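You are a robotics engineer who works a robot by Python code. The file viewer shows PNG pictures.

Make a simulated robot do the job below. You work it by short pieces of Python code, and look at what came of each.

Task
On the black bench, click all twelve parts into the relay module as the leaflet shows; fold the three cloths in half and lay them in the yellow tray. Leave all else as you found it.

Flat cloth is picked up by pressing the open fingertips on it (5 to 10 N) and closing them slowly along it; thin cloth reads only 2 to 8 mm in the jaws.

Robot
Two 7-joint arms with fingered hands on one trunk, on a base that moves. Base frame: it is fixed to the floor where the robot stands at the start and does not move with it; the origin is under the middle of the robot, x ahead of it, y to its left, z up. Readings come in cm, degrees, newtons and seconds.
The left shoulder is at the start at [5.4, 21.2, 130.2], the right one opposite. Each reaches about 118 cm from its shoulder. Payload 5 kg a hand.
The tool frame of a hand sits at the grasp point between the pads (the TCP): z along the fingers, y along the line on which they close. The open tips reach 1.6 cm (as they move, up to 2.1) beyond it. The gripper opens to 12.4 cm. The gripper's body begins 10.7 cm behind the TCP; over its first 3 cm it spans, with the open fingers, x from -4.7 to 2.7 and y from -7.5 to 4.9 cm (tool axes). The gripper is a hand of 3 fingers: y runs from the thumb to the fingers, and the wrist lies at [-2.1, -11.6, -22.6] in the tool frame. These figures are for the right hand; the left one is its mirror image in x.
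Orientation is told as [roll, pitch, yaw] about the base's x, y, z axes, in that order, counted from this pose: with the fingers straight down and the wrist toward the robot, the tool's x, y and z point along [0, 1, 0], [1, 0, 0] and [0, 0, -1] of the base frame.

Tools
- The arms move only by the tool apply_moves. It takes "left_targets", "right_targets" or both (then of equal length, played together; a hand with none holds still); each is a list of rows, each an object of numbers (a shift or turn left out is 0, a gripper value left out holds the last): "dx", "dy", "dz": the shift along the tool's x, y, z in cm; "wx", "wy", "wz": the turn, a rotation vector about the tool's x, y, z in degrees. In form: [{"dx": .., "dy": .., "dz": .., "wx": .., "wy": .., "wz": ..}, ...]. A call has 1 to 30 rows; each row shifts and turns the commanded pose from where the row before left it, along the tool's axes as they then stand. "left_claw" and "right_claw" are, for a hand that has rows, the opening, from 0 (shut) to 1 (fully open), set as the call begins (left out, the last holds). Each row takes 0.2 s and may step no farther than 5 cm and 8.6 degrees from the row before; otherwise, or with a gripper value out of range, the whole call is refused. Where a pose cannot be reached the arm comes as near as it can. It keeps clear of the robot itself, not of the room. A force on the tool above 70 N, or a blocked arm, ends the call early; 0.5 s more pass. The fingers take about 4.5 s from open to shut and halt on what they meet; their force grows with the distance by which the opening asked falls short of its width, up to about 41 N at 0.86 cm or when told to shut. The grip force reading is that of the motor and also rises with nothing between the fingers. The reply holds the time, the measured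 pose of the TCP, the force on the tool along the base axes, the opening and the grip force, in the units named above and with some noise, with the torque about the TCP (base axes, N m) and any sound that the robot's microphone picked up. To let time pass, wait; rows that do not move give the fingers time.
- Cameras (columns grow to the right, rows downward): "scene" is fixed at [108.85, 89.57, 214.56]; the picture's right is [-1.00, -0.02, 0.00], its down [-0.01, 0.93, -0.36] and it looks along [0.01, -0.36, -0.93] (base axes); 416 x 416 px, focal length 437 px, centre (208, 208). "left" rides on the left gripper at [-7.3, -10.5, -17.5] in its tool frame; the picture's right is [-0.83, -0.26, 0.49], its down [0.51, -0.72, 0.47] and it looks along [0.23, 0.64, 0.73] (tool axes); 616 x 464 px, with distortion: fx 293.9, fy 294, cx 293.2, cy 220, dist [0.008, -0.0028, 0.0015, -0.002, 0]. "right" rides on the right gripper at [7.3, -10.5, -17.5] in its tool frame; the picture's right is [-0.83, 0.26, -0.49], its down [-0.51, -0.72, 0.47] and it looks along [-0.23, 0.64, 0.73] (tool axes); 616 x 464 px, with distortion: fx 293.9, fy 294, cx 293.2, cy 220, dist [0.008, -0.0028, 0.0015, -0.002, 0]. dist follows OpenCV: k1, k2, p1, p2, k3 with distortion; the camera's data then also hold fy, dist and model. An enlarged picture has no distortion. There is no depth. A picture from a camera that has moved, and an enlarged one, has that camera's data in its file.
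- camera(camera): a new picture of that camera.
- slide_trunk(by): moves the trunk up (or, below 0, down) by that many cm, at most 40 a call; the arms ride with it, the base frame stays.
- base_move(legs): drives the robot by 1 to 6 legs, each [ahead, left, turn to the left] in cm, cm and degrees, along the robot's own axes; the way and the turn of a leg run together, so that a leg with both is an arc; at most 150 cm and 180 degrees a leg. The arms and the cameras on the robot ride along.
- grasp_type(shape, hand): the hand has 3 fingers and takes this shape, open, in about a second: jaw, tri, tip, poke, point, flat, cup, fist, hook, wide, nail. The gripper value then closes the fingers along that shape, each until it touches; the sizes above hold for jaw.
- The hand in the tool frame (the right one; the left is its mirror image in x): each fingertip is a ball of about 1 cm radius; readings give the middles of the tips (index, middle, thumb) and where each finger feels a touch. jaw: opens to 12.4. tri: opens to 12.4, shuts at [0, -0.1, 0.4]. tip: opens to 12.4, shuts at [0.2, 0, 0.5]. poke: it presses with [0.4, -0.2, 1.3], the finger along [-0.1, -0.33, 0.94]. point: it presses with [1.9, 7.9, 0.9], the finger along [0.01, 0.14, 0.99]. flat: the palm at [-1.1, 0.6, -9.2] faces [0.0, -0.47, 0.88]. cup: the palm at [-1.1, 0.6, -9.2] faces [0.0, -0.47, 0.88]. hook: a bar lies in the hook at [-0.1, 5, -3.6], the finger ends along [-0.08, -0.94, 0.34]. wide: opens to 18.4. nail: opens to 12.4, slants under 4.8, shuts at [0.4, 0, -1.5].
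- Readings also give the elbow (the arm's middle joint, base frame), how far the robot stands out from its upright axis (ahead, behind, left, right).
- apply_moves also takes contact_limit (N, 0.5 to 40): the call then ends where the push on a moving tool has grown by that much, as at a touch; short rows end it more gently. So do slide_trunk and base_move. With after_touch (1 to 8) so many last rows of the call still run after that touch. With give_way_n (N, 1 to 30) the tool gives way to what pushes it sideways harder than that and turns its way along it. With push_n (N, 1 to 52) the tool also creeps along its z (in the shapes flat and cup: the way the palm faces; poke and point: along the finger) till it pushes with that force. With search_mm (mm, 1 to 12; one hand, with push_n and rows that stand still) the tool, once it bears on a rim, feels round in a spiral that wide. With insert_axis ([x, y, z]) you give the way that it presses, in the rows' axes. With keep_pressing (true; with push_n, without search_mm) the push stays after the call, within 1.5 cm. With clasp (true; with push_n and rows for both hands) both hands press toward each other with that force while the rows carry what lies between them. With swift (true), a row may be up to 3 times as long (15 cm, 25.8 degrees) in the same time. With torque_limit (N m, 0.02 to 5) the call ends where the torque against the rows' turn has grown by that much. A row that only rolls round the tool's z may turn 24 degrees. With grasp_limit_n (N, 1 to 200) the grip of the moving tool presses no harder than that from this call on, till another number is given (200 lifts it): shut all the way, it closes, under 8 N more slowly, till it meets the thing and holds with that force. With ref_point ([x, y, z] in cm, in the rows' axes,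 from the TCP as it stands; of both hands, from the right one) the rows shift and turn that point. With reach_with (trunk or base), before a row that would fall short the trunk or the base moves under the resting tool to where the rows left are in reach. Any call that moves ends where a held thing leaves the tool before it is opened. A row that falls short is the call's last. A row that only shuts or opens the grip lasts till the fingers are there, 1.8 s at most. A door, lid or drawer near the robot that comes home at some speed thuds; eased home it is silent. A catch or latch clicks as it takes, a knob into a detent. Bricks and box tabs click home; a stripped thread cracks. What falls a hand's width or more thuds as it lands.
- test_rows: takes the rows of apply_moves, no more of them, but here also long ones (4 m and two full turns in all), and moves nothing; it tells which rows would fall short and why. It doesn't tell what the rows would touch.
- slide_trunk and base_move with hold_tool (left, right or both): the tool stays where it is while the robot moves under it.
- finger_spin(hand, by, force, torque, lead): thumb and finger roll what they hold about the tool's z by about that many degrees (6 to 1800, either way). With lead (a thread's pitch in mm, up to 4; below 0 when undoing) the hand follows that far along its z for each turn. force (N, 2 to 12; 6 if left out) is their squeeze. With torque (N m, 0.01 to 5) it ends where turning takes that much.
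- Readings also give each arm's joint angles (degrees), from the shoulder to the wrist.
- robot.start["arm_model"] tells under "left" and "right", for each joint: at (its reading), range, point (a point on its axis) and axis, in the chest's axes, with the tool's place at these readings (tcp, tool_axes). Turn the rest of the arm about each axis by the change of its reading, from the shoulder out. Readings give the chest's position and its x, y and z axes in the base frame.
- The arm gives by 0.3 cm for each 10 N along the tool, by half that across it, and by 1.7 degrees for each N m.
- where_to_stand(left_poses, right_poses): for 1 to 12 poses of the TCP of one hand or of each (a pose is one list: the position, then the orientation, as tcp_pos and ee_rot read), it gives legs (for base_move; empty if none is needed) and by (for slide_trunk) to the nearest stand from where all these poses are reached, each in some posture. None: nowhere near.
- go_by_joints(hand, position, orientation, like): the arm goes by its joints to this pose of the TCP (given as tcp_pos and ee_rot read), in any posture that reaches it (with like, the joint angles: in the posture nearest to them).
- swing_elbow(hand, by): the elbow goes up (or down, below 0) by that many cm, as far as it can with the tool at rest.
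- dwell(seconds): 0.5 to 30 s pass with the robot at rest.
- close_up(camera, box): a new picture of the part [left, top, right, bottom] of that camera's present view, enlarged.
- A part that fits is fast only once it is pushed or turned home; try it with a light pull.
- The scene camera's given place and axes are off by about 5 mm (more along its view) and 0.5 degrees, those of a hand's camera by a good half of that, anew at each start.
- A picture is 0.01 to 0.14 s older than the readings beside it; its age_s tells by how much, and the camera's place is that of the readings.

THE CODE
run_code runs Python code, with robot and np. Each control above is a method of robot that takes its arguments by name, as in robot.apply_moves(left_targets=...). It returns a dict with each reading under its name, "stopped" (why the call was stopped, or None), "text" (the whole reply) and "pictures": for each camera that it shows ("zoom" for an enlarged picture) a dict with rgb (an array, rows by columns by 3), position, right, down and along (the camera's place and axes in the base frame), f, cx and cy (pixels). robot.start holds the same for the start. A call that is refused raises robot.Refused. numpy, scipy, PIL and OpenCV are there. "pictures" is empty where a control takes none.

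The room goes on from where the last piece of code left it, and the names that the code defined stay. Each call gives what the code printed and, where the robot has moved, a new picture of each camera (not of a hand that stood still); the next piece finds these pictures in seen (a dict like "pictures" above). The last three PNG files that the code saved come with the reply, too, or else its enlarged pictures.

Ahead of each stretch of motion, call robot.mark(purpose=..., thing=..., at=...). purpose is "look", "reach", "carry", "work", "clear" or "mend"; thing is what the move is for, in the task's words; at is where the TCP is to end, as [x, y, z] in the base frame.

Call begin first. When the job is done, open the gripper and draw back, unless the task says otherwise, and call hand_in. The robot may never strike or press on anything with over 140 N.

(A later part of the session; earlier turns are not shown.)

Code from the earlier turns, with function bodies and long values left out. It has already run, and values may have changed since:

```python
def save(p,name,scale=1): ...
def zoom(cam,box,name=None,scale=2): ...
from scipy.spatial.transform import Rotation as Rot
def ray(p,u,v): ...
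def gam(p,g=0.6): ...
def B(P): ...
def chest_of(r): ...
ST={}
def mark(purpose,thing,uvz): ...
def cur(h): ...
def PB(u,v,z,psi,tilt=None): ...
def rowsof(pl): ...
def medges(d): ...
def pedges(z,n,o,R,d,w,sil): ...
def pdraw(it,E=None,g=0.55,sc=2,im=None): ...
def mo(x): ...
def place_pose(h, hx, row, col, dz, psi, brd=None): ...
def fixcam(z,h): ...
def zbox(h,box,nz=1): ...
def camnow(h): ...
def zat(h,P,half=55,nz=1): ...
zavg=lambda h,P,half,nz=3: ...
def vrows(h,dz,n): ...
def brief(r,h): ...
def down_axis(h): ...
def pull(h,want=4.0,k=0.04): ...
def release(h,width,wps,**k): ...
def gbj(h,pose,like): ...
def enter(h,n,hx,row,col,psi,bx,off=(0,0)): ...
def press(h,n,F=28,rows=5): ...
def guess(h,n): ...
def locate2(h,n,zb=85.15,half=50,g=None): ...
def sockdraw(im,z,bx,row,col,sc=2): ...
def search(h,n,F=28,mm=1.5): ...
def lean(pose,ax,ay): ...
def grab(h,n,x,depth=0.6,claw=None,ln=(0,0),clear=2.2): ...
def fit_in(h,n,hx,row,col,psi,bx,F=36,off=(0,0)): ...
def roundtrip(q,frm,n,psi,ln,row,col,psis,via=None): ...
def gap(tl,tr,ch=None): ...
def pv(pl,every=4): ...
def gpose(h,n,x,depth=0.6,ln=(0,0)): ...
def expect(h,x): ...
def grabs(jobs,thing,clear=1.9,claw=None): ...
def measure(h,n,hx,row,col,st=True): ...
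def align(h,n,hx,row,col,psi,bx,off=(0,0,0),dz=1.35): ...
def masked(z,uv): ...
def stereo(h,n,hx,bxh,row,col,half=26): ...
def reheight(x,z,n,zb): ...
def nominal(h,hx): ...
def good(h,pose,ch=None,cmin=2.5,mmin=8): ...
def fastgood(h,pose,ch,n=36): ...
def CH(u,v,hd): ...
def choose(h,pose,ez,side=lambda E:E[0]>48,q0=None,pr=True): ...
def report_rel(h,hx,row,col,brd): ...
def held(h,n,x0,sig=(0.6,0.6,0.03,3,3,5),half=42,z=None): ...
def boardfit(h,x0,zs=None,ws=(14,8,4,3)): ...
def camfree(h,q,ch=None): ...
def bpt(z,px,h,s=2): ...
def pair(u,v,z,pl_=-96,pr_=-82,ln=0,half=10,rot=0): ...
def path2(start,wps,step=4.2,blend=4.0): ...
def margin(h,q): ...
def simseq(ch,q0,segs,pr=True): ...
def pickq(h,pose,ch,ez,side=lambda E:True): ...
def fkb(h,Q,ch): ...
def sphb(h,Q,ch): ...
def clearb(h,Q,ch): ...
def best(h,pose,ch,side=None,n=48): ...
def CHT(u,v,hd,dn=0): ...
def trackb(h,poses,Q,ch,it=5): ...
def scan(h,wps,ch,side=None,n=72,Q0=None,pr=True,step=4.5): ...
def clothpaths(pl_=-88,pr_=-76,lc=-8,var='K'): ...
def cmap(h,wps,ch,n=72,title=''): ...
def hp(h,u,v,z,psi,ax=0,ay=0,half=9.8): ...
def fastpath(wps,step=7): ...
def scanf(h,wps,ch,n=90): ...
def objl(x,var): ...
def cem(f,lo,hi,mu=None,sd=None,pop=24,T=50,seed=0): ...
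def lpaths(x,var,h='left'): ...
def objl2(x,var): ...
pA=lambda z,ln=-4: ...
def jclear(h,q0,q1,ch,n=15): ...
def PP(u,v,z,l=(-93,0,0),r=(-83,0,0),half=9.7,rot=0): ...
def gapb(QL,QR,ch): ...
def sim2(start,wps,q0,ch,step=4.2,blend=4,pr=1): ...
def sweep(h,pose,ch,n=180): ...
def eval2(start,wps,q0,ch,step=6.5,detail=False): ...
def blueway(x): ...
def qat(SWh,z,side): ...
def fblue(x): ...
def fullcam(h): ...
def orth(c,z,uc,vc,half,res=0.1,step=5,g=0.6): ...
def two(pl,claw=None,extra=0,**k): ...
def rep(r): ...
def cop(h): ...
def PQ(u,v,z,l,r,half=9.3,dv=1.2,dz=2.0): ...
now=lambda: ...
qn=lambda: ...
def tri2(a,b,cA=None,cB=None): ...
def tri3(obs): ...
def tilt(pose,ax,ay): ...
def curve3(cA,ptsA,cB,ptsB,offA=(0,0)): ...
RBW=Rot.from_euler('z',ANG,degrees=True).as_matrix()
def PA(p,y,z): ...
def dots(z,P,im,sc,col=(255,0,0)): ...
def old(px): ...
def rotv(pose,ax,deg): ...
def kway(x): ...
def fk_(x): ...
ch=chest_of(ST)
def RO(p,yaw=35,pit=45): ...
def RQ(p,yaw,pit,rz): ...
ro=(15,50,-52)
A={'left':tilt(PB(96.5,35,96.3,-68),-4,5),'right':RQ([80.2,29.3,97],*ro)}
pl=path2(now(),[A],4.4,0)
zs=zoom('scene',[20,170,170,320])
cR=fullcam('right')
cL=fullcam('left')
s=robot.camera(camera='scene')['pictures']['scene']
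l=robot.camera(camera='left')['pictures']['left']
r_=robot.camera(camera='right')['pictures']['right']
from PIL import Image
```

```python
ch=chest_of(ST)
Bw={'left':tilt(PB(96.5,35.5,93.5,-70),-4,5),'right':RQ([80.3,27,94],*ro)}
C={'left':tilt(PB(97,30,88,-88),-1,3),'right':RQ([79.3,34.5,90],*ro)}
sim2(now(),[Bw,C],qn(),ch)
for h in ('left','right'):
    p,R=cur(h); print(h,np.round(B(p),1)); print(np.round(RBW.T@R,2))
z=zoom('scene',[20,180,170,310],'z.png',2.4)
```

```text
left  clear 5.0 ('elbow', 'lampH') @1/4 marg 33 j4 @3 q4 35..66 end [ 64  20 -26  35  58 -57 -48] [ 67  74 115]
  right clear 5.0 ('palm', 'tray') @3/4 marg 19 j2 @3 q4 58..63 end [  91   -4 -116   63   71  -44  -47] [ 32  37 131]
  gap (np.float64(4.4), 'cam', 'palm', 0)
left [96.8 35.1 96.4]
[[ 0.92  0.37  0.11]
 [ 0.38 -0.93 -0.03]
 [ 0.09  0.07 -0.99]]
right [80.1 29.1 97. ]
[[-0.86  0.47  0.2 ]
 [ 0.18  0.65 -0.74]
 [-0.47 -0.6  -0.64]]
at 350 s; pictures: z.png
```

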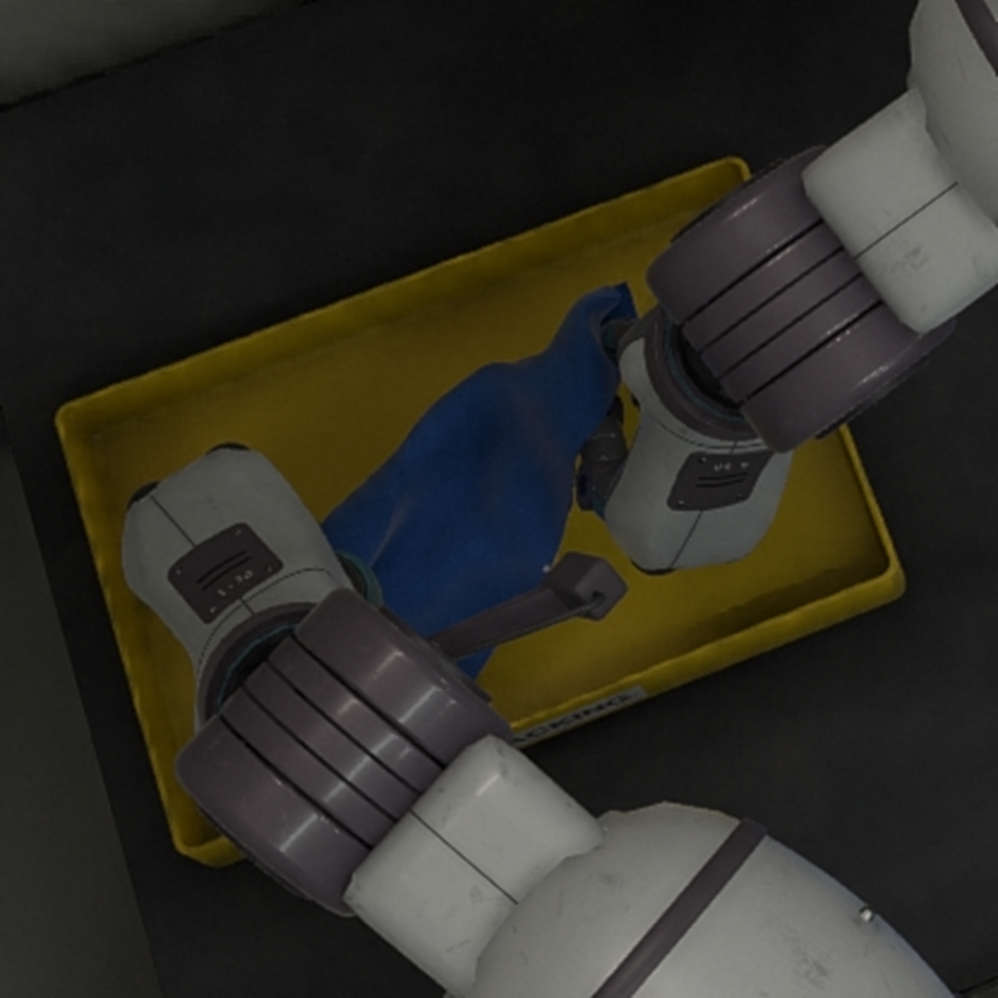

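```python
mark('carry','blue cloth',(97,30,88))
M={'left':tilt(PB(96.7,33.8,91.6,-77),-3,4),'right':RQ([80.0,29.3,92.6],*ro)}
pl=path2(now(),[Bw,M],step=2.0,blend=2)
r=two(pl)
z=zoom('scene',[20,180,170,310],'z.png',2.4)
l=fullcam('left'); save(gam(l['rgb']),'l.png',2)
```

```text
t 351.6 stopped None []
  left  [96.63 33.75 91.51] F [-0.6, 0.2, -0.7] T [-0.04, -0.12, 0.06] w 0.32 g 18.4 el [ 68.  82. 111.] [ 55  27 -25  57  49 -59 -25] (4.5, 'elbow', 'lampH')
        tips [[-0.86, 1.32, 0.43], [1.58, 0.26, 0.26], [-0.39, -0.57, 0.04]] touch None
  right [79.92 29.27 92.48] F [0.1, -0.4, 0.0] T [0.07, 0.02, 0.01] w 0.0 g 16.1 el [ 30.  36. 129.] [  88   -1 -107   58   71  -48  -58] (6.6, 'fore', 'shelf')
        tips [[0.86, 0.14, 0.41], [-1.57, 0.64, 0.69], [-0.29, -0.76, 0.35]] touch None
at 352 s; pictures: scene, right, left, z.png, l.png
```

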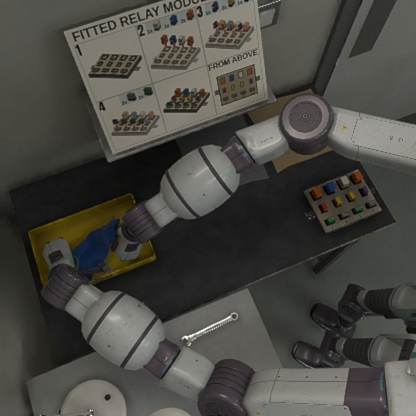

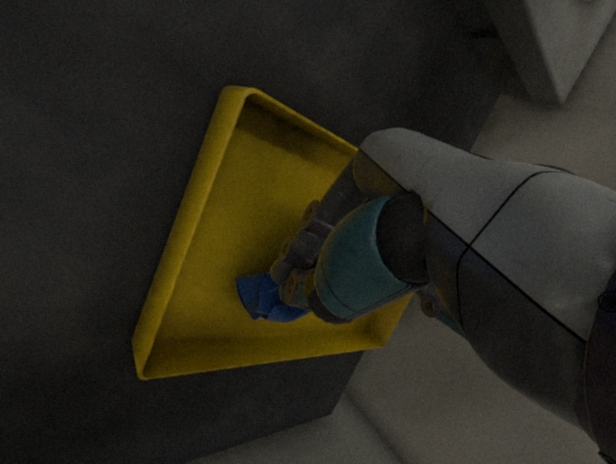

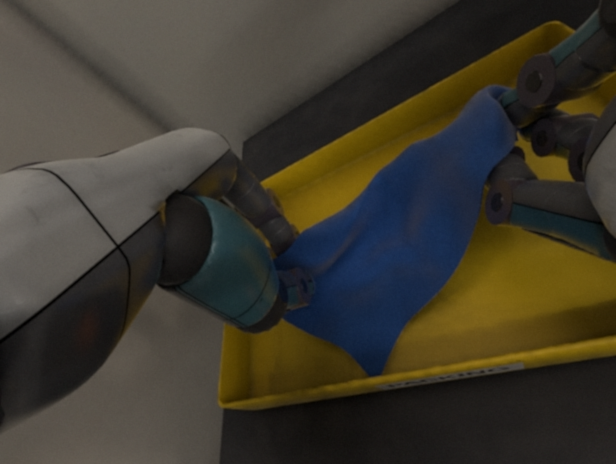

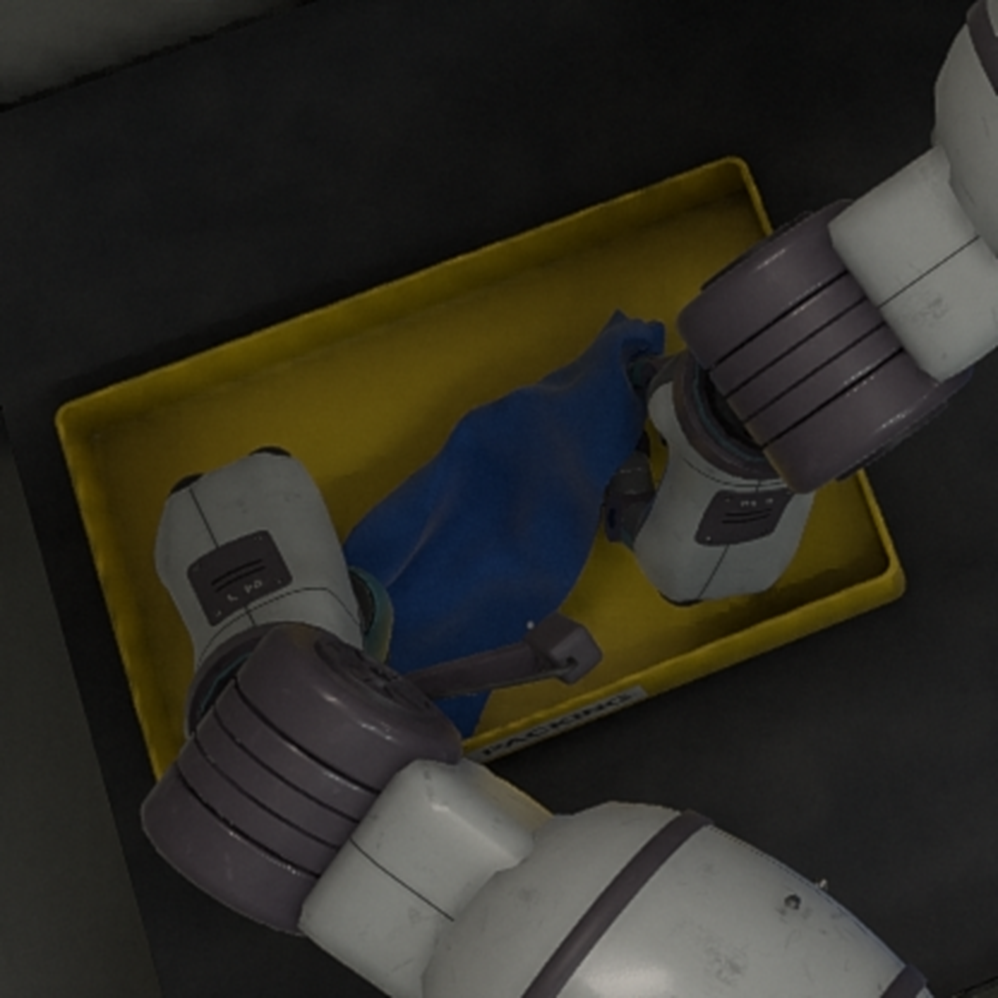

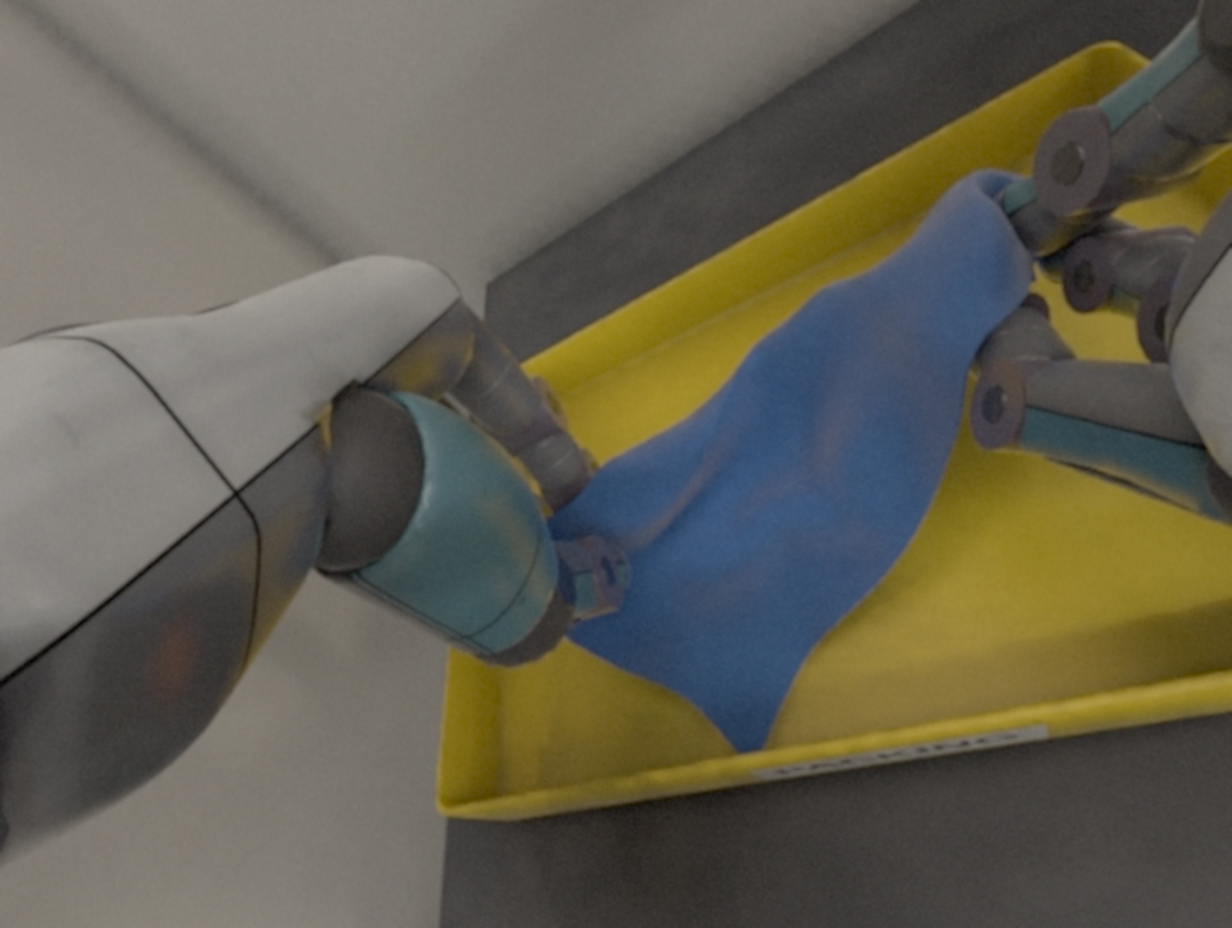

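```python
C={'left':tilt(PB(96.9,29.2,88,-88),-1,3),'right':RQ([79.3,34.5,89.6],*ro)}
sim2(now(),[C],qn(),ch)
pl=path2(now(),[C],step=1.5,blend=2)
r=two(pl)
z=zoom('scene',[20,180,170,310],'z.png',2.4)
l=fullcam('left'); save(gam(l['rgb']),'l.png',2)
l=fullcam('right'); save(gam(l['rgb']),'r.png',2)
```

```text
left  clear 5.2 ('elbow', 'lampH') @0/2 marg 30 j4 @1 q4 32..47 end [ 65  19 -26  32  58 -57 -49] [ 67  73 116]
  right clear 4.7 ('palm', 'tray') @1/2 marg 21 j2 @1 q4 60..62 end [  87   -2 -110   62   66  -48  -49] [ 31  37 128]
  gap (np.float64(5.3), 'cam', 'palm', 0)
t 353.5 stopped None []
  left  [96.99 29.16 88.08] F [-0.6, 0.4, -0.6] T [-0.11, -0.11, 0.06] w 0.32 g 18.3 el [ 67.  73. 116.] [ 65  19 -26  32  57 -57 -48] (4.0, 'elbow', 'lampH')
        tips [[-0.86, 1.32, 0.43], [1.58, 0.26, 0.26], [-0.39, -0.57, 0.04]] touch None
  right [79.35 34.49 89.71] F [0.1, -0.2, -0.1] T [0.03, -0.01, 0.01] w 0.0 g 15.7 el [ 30.  36. 127.] [  85   -2 -106   62   63  -50  -51] (4.8, 'palm', 'tray')
        tips [[0.86, 0.14, 0.41], [-1.57, 0.64, 0.69], [-0.29, -0.76, 0.35]] touch None
at 354 s; pictures: scene, right, left, z.png, l.png, r.png
```

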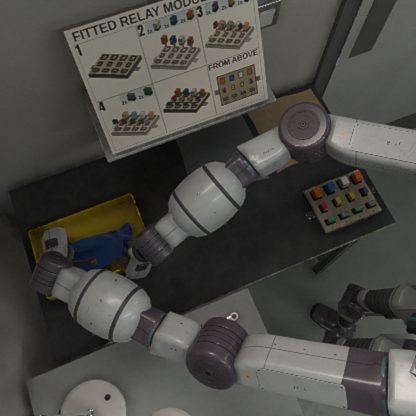

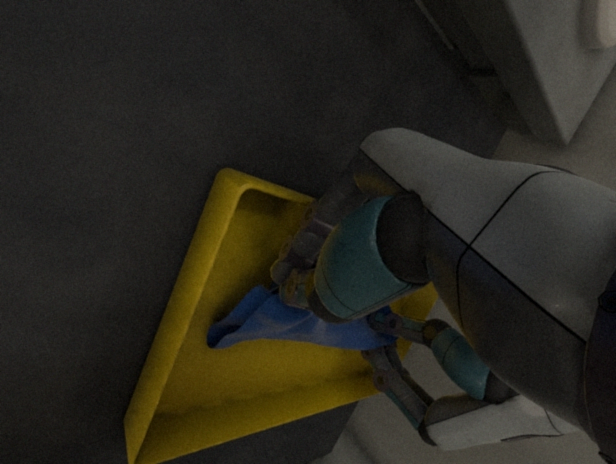

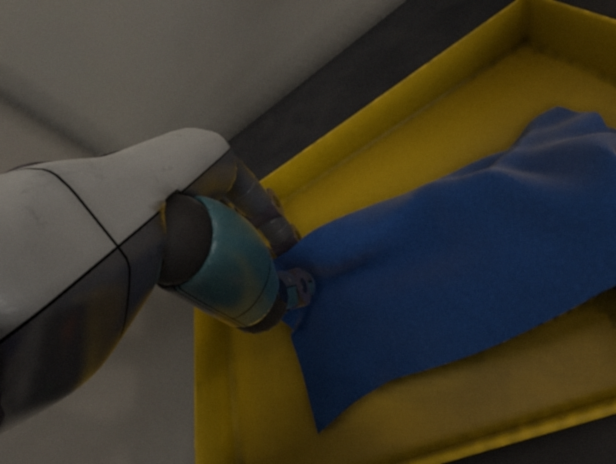

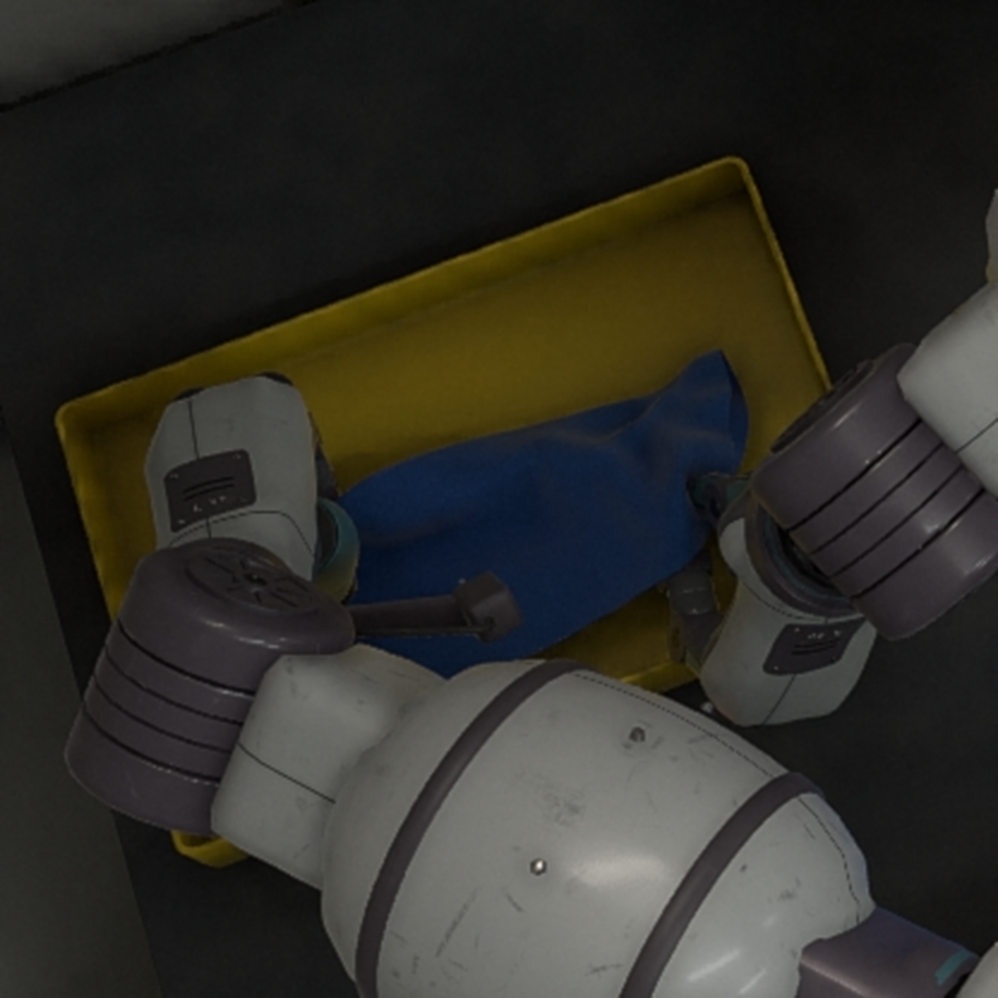

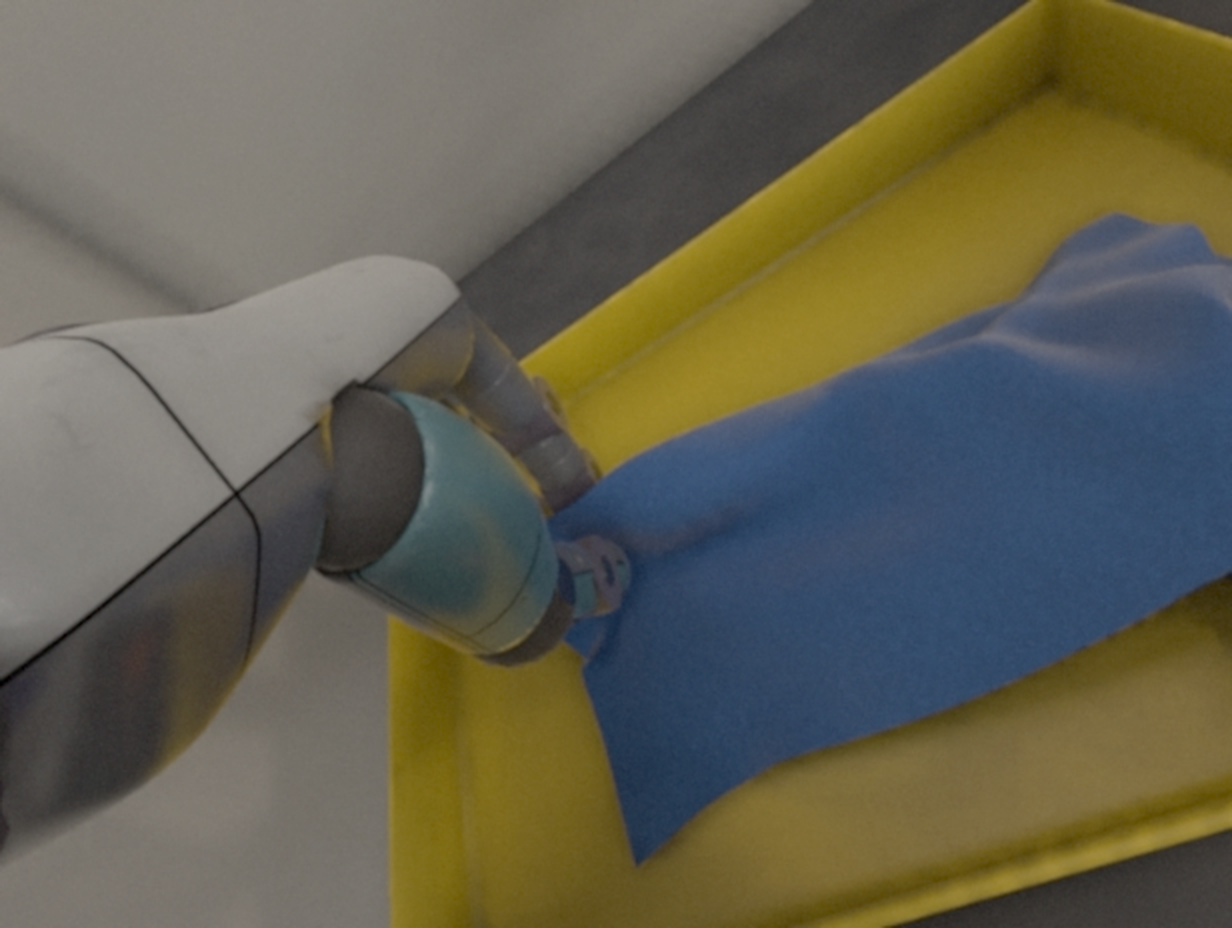

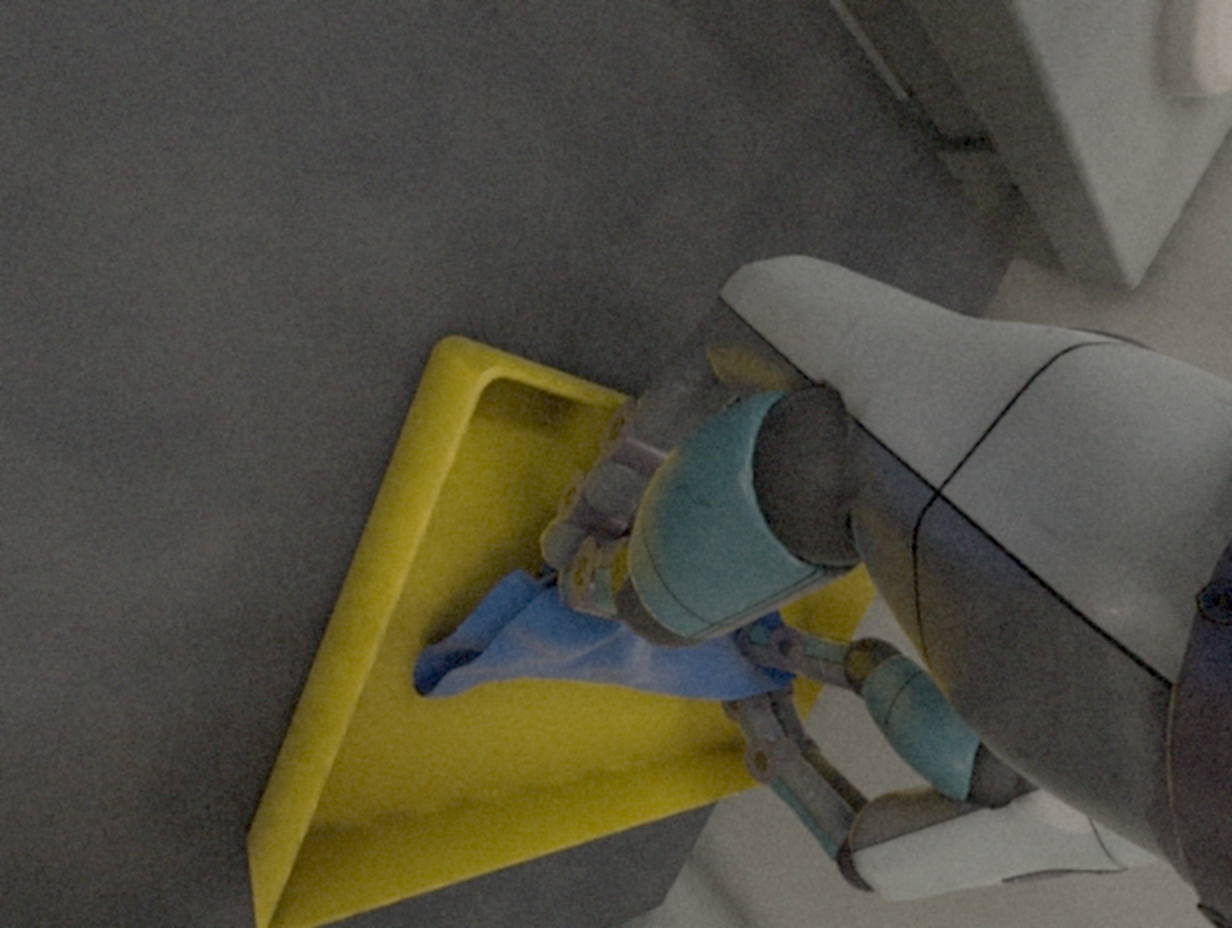

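```python
z=zoom('scene',[20,180,170,310])
o=orth(z,86.5,89,30,18,res=0.04); save(o,'o.png')
a=zoom('right',[180,240,400,405]); save(gam(a,0.5),'r.png',2)
a=zoom('left',[400,60,616,330]); save(gam(a,0.5),'l.png',2)
```

```text
at 354 s; pictures: o.png, r.png, l.png
```

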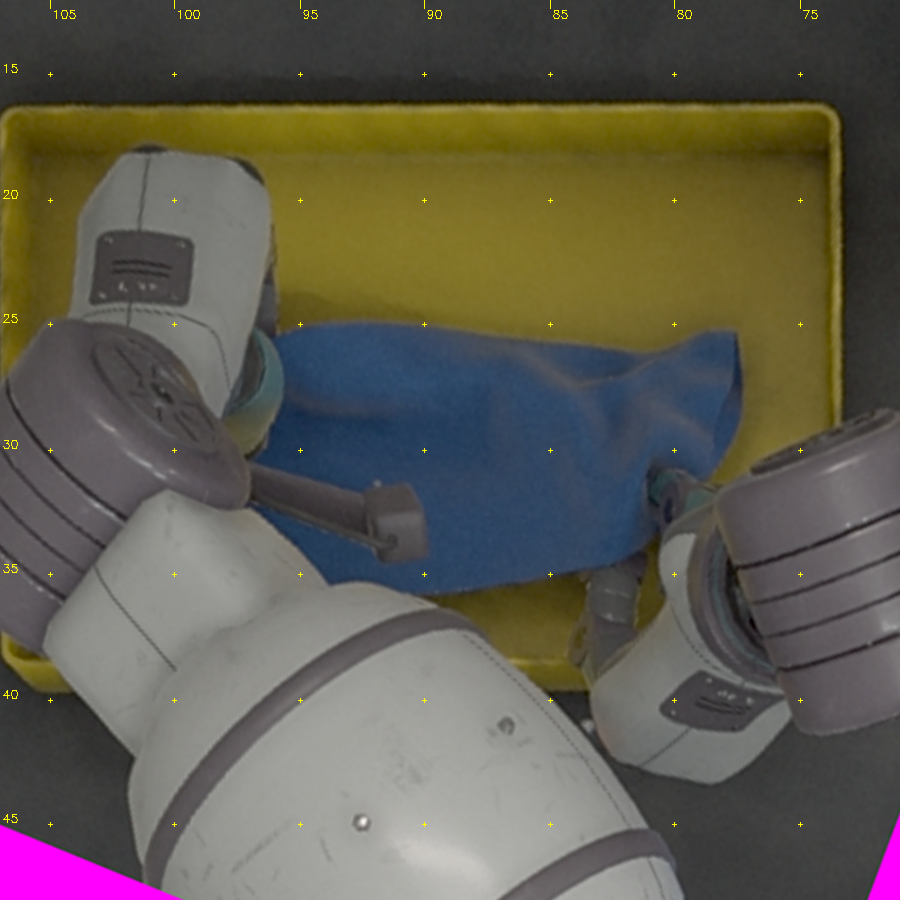

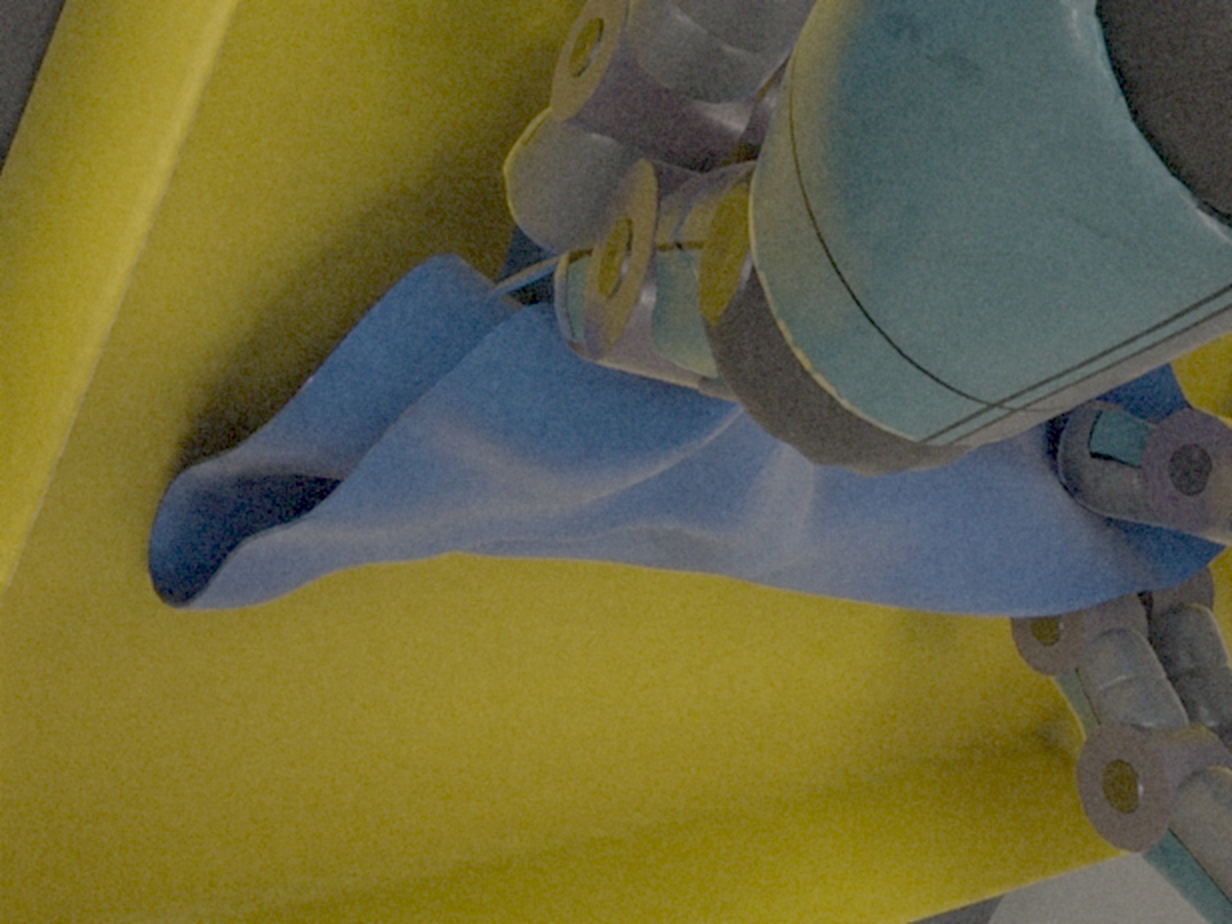

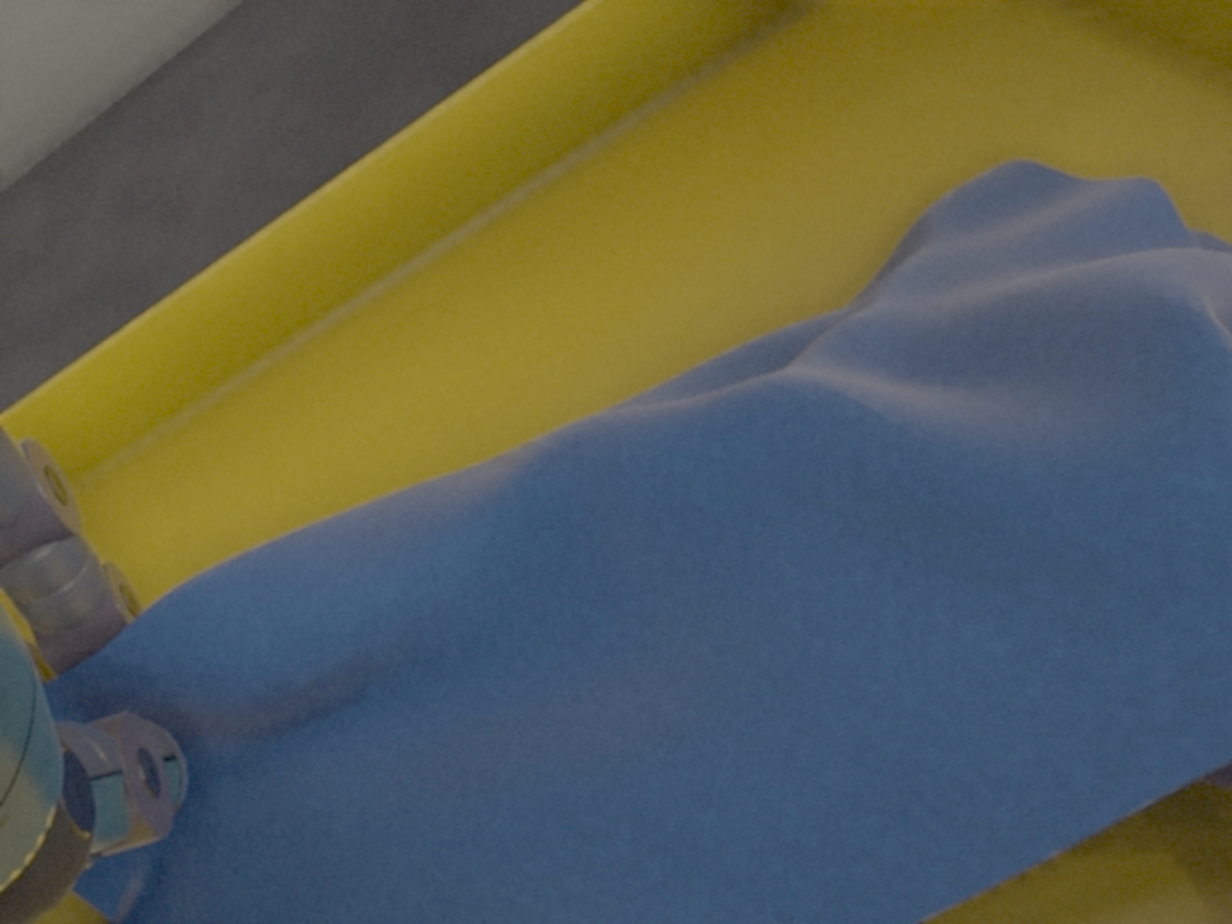

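```python
cL=fullcam('left'); cR=fullcam('right')
def onplane(c,px,p0,n):
    o,d=ray(c,*px); return o+d*((p0-o)@n)/(d@n)
pL,RL=cur('left')
for nm,px in (('dist',(370,355)),('mid',(381,381)),('base',(425,432)),('thumb d',(394,325)),('thumb m',(433,333))):
    P=onplane(cR,px,pL+RL@np.array([-1.8,0,0]),RL[:,0]); print(nm,np.round(RL.T@(P-pL),1))
def oz(c,px,z): return np.round(B(onplane(c,px,np.array([0,0,z]),np.array([0,0,1.]))),1)
k=220/1232
for nm,px in (('P',(450,255)),('loop floor',(170,490)),('loop',(180,605)),('dark',(515,230)),('fold mid',(450,552)),('fold',(700,575))):
    q=(180+px[0]*k,240+px[1]*k); print(nm,[oz(cR,q,z) for z in (85.8,86.8,87.8)])
for nm,px in (('corner',(319,432)),('hem',(385,384)),('hem',(500,342)),('hem',(615,286)),('edge',(292,332)),('fold',(400,198))):
    print(nm,[oz(cL,px,z) for z in (85.8,86.8,87.8)])
```

```text
dist [-1.8  3.1 -1.5]
mid [-1.8  4.4 -3.9]
base [-1.8  4.7 -9.4]
thumb d [-1.8 -1.6 -2.5]
thumb m [-1.8 -3.5 -6.3]
P [array([79.7, 31.7, 85.8]), array([78.9, 32.2, 86.8]), array([78.1, 32.8, 87.8])]
loop floor [array([76.7, 27.6, 85.8]), array([76. , 28.4, 86.8]), array([75.3, 29.2, 87.8])]
loop [array([77.6, 25.6, 85.8]), array([76.9, 26.5, 86.8]), array([76.2, 27.4, 87.8])]
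dark [array([80.7, 32.2, 85.8]), array([79.8, 32.7, 86.8]), array([79. , 33.3, 87.8])]
fold mid [array([82.2, 26.2, 85.8]), array([81.3, 27. , 86.8]), array([80.3, 27.9, 87.8])]
fold [array([88.6, 25.2, 85.8]), array([87.2, 26.1, 86.8]), array([85.9, 27. , 87.8])]
corner [array([98.7, 38. , 85.8]), array([98.1, 38. , 86.8]), array([97.6, 38.1, 87.8])]
hem [array([93.8, 36.9, 85.8]), array([93.5, 37. , 86.8]), array([93.2, 37.2, 87.8])]
hem [array([87.3, 36.9, 85.8]), array([87.4, 37.1, 86.8]), array([87.4, 37.2, 87.8])]
hem [array([81.7, 36.5, 85.8]), array([82.1, 36.6, 86.8]), array([82.4, 36.8, 87.8])]
edge [array([99. , 31.7, 85.8]), array([98.4, 32.2, 86.8]), array([97.9, 32.6, 87.8])]
fold [array([87.5, 26.1, 85.8]), array([87.5, 26.8, 86.8]), array([87.6, 27.5, 87.8])]
at 354 s; pictures: none, as the robot has not moved
```

```python
def fsph(h,w=0.0):
    sx=-1 if h=='left' else 1; o=w/2; S=[]
    for x,y0 in ((0.86,0.3),(-1.57,0.7)):
        J=[np.array([x*sx,y0+o,0.5]),np.array([x*sx,y0+1.9+o*0.8,-1.5]),np.array([x*sx,y0+3.3+o*0.5,-3.9]),np.array([x*sx,4.7,-9.4])]
        for a,b in zip(J[:-1],J[1:]): S+=[a+(b-a)*t for t in (0,0.33,0.66)]
    J=[np.array([-0.3*sx,-0.8-o,0.35]),np.array([-0.3*sx,-1.6-o*0.9,-2.5]),np.array([-0.3*sx,-3.5-o*0.6,-6.3]),np.array([-0.3*sx,-4.5-o*0.2,-10])]
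    for a,b in zip(J[:-1],J[1:]): S+=[a+(b-a)*t for t in (0,0.33,0.66)]
    return np.array(S)
def trayclear(h,pose,w=0.0):
    P=B(pose[0]+fsph(h,w)@pose[1].T); dv=-0.45 if h=='right' else 0; top=88.8+(0.15 if h=='right' else 0)
    bx=[((73,40+dv,85),(106,40.6+dv,top)),((73,18.6+dv,85),(106,19.2+dv,top)),((73,18.6+dv,85),(73.6,40.6+dv,top)),((105.4,18.6+dv,85),(106,40.6+dv,top))]
    d=min(np.linalg.norm(np.maximum(0,np.maximum(np.array(lo)-P,P-np.array(hi))),axis=1).min() for lo,hi in bx)-1.05
    return round(d,2),round(P[:,2].min()-1.0-85.55,2)
print(trayclear('right',cur('right')))
for p in ([78.2,35.3,89.4],[78.2,35.5,89.0],[78.2,35,88.6],[78.2,35.8,89.8]):
    print(p,[(pit,rz,trayclear('right',RQ(p,15,pit,rz)),trayclear('right',RQ(p,15,pit,rz),1.6)[0]) for pit,rz in ((50,-52),(35,-52),(25,-52),(35,-35),(25,-35))])
```

```text
(np.float64(-0.37), np.float64(2.25))
[78.2, 35.3, 89.4] [(50, -52, (np.float64(-0.91), np.float64(1.94)), np.float64(-1.05)), (35, -52, (np.float64(-0.0), np.float64(2.0)), np.float64(-0.44)), (25, -52, (np.float64(0.56), np.float64(2.07)), np.float64(0.09)), (35, -35, (np.float64(0.25), np.float64(1.94)), np.float64(-0.1)), (25, -35, (np.float64(0.78), np.float64(2.03)), np.float64(0.34))]
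[78.2, 35.5, 89.0] [(50, -52, (np.float64(-1.05), np.float64(1.54)), np.float64(-0.94)), (35, -52, (np.float64(-0.43), np.float64(1.6)), np.float64(-0.88)), (25, -52, (np.float64(0.11), np.float64(1.67)), np.float64(-0.27)), (35, -35, (np.float64(-0.18), np.float64(1.54)), np.float64(-0.54)), (25, -35, (np.float64(0.34), np.float64(1.63)), np.float64(-0.04))]
[78.2, 35, 88.6] [(50, -52, (np.float64(-0.96), np.float64(1.14)), np.float64(-1.05)), (35, -52, (np.float64(-0.56), np.float64(1.2)), np.float64(-0.81)), (25, -52, (np.float64(0.18), np.float64(1.27)), np.float64(-0.32)), (35, -35, (np.float64(-0.24), np.float64(1.14)), np.float64(-0.46)), (25, -35, (np.float64(0.4), np.float64(1.23)), np.float64(-0.0))]
[78.2, 35.8, 89.8] [(50, -52, (np.float64(-0.69), np.float64(2.34)), np.float64(-1.05)), (35, -52, (np.float64(0.18), np.float64(2.4)), np.float64(-0.38)), (25, -52, (np.float64(0.54), np.float64(2.47)), np.float64(0.08)), (35, -35, (np.float64(0.35), np.float64(2.34)), np.float64(-0.1)), (25, -35, (np.float64(0.7), np.float64(2.43)), np.float64(0.32))]
at 354 s; pictures: none, as the robot has not moved
```

```python
D={'left':tilt(PB(96.9,29.0,87.6,-88),-1,3),'right':RQ([78.2,35.5,89.2],15,28,-45)}
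sim2(now(),[D],qn(),ch)
print(trayclear('right',D['right']),trayclear('right',D['right'],1.8))
pl=path2(now(),[D],step=2.5,blend=2)
print(len(pl['left']),robot.test_rows(**rowsof(pl))['text'].split('\n')[0])
```

```text
left  clear 6.1 ('palm', 'tray') @5/6 marg 29 j4 @5 q4 31..32 end [ 66  19 -26  31  57 -56 -50] [ 67  72 116]
  right clear 4.9 ('palm', 'tray') @0/6 marg 22 j2 @0 q4 56..62 end [ 81   1 -94  56  84 -52 -64] [ 28  36 124]
  gap (np.float64(5.4), 'cam', 'palm', 5)
(np.float64(0.19), np.float64(1.82)) (np.float64(-0.27), np.float64(1.52))
8 every row is in reach
at 354 s; pictures: scene
```

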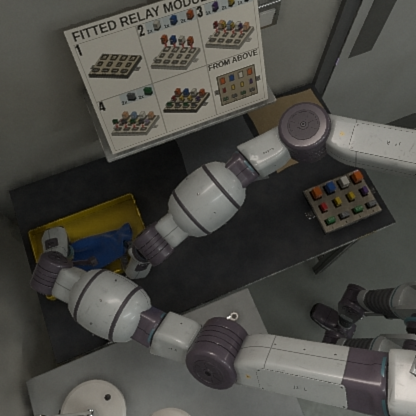

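```python
mark('work','blue cloth',(78.2,35.5,89.2))
r=two(pl,contact_limit=5)
z=zoom('scene',[20,180,170,310])
o=orth(z,86.5,89,30,18,res=0.04); save(o,'o.png')
a=zoom('right',[180,200,440,395]); save(gam(a,0.5),'r.png',2)
l=fullcam('left'); save(gam(l['rgb']),'l.png',2)
```

```text
t 355.8 stopped None []
  left  [96.89 29.05 87.57] F [-0.7, 0.2, -0.5] T [-0.06, -0.09, 0.05] w 0.32 g 18.4 el [ 67.  73. 116.] [ 66  19 -26  31  57 -56 -50] (4.2, 'elbow', 'lampH')
        tips [[-0.86, 1.32, 0.43], [1.58, 0.26, 0.26], [-0.39, -0.57, 0.04]] touch None
  right [78.21 35.52 89.17] F [0.4, -0.1, 0.0] T [0.02, 0.01, 0.01] w 0.0 g 16.3 el [ 28.  36. 124.] [ 81   1 -94  56  84 -53 -64] (5.6, 'fore', 'shelf')
        tips [[0.86, 0.14, 0.41], [-1.57, 0.64, 0.69], [-0.29, -0.76, 0.35]] touch None
at 356 s; pictures: scene, right, left, o.png, r.png, l.png
```

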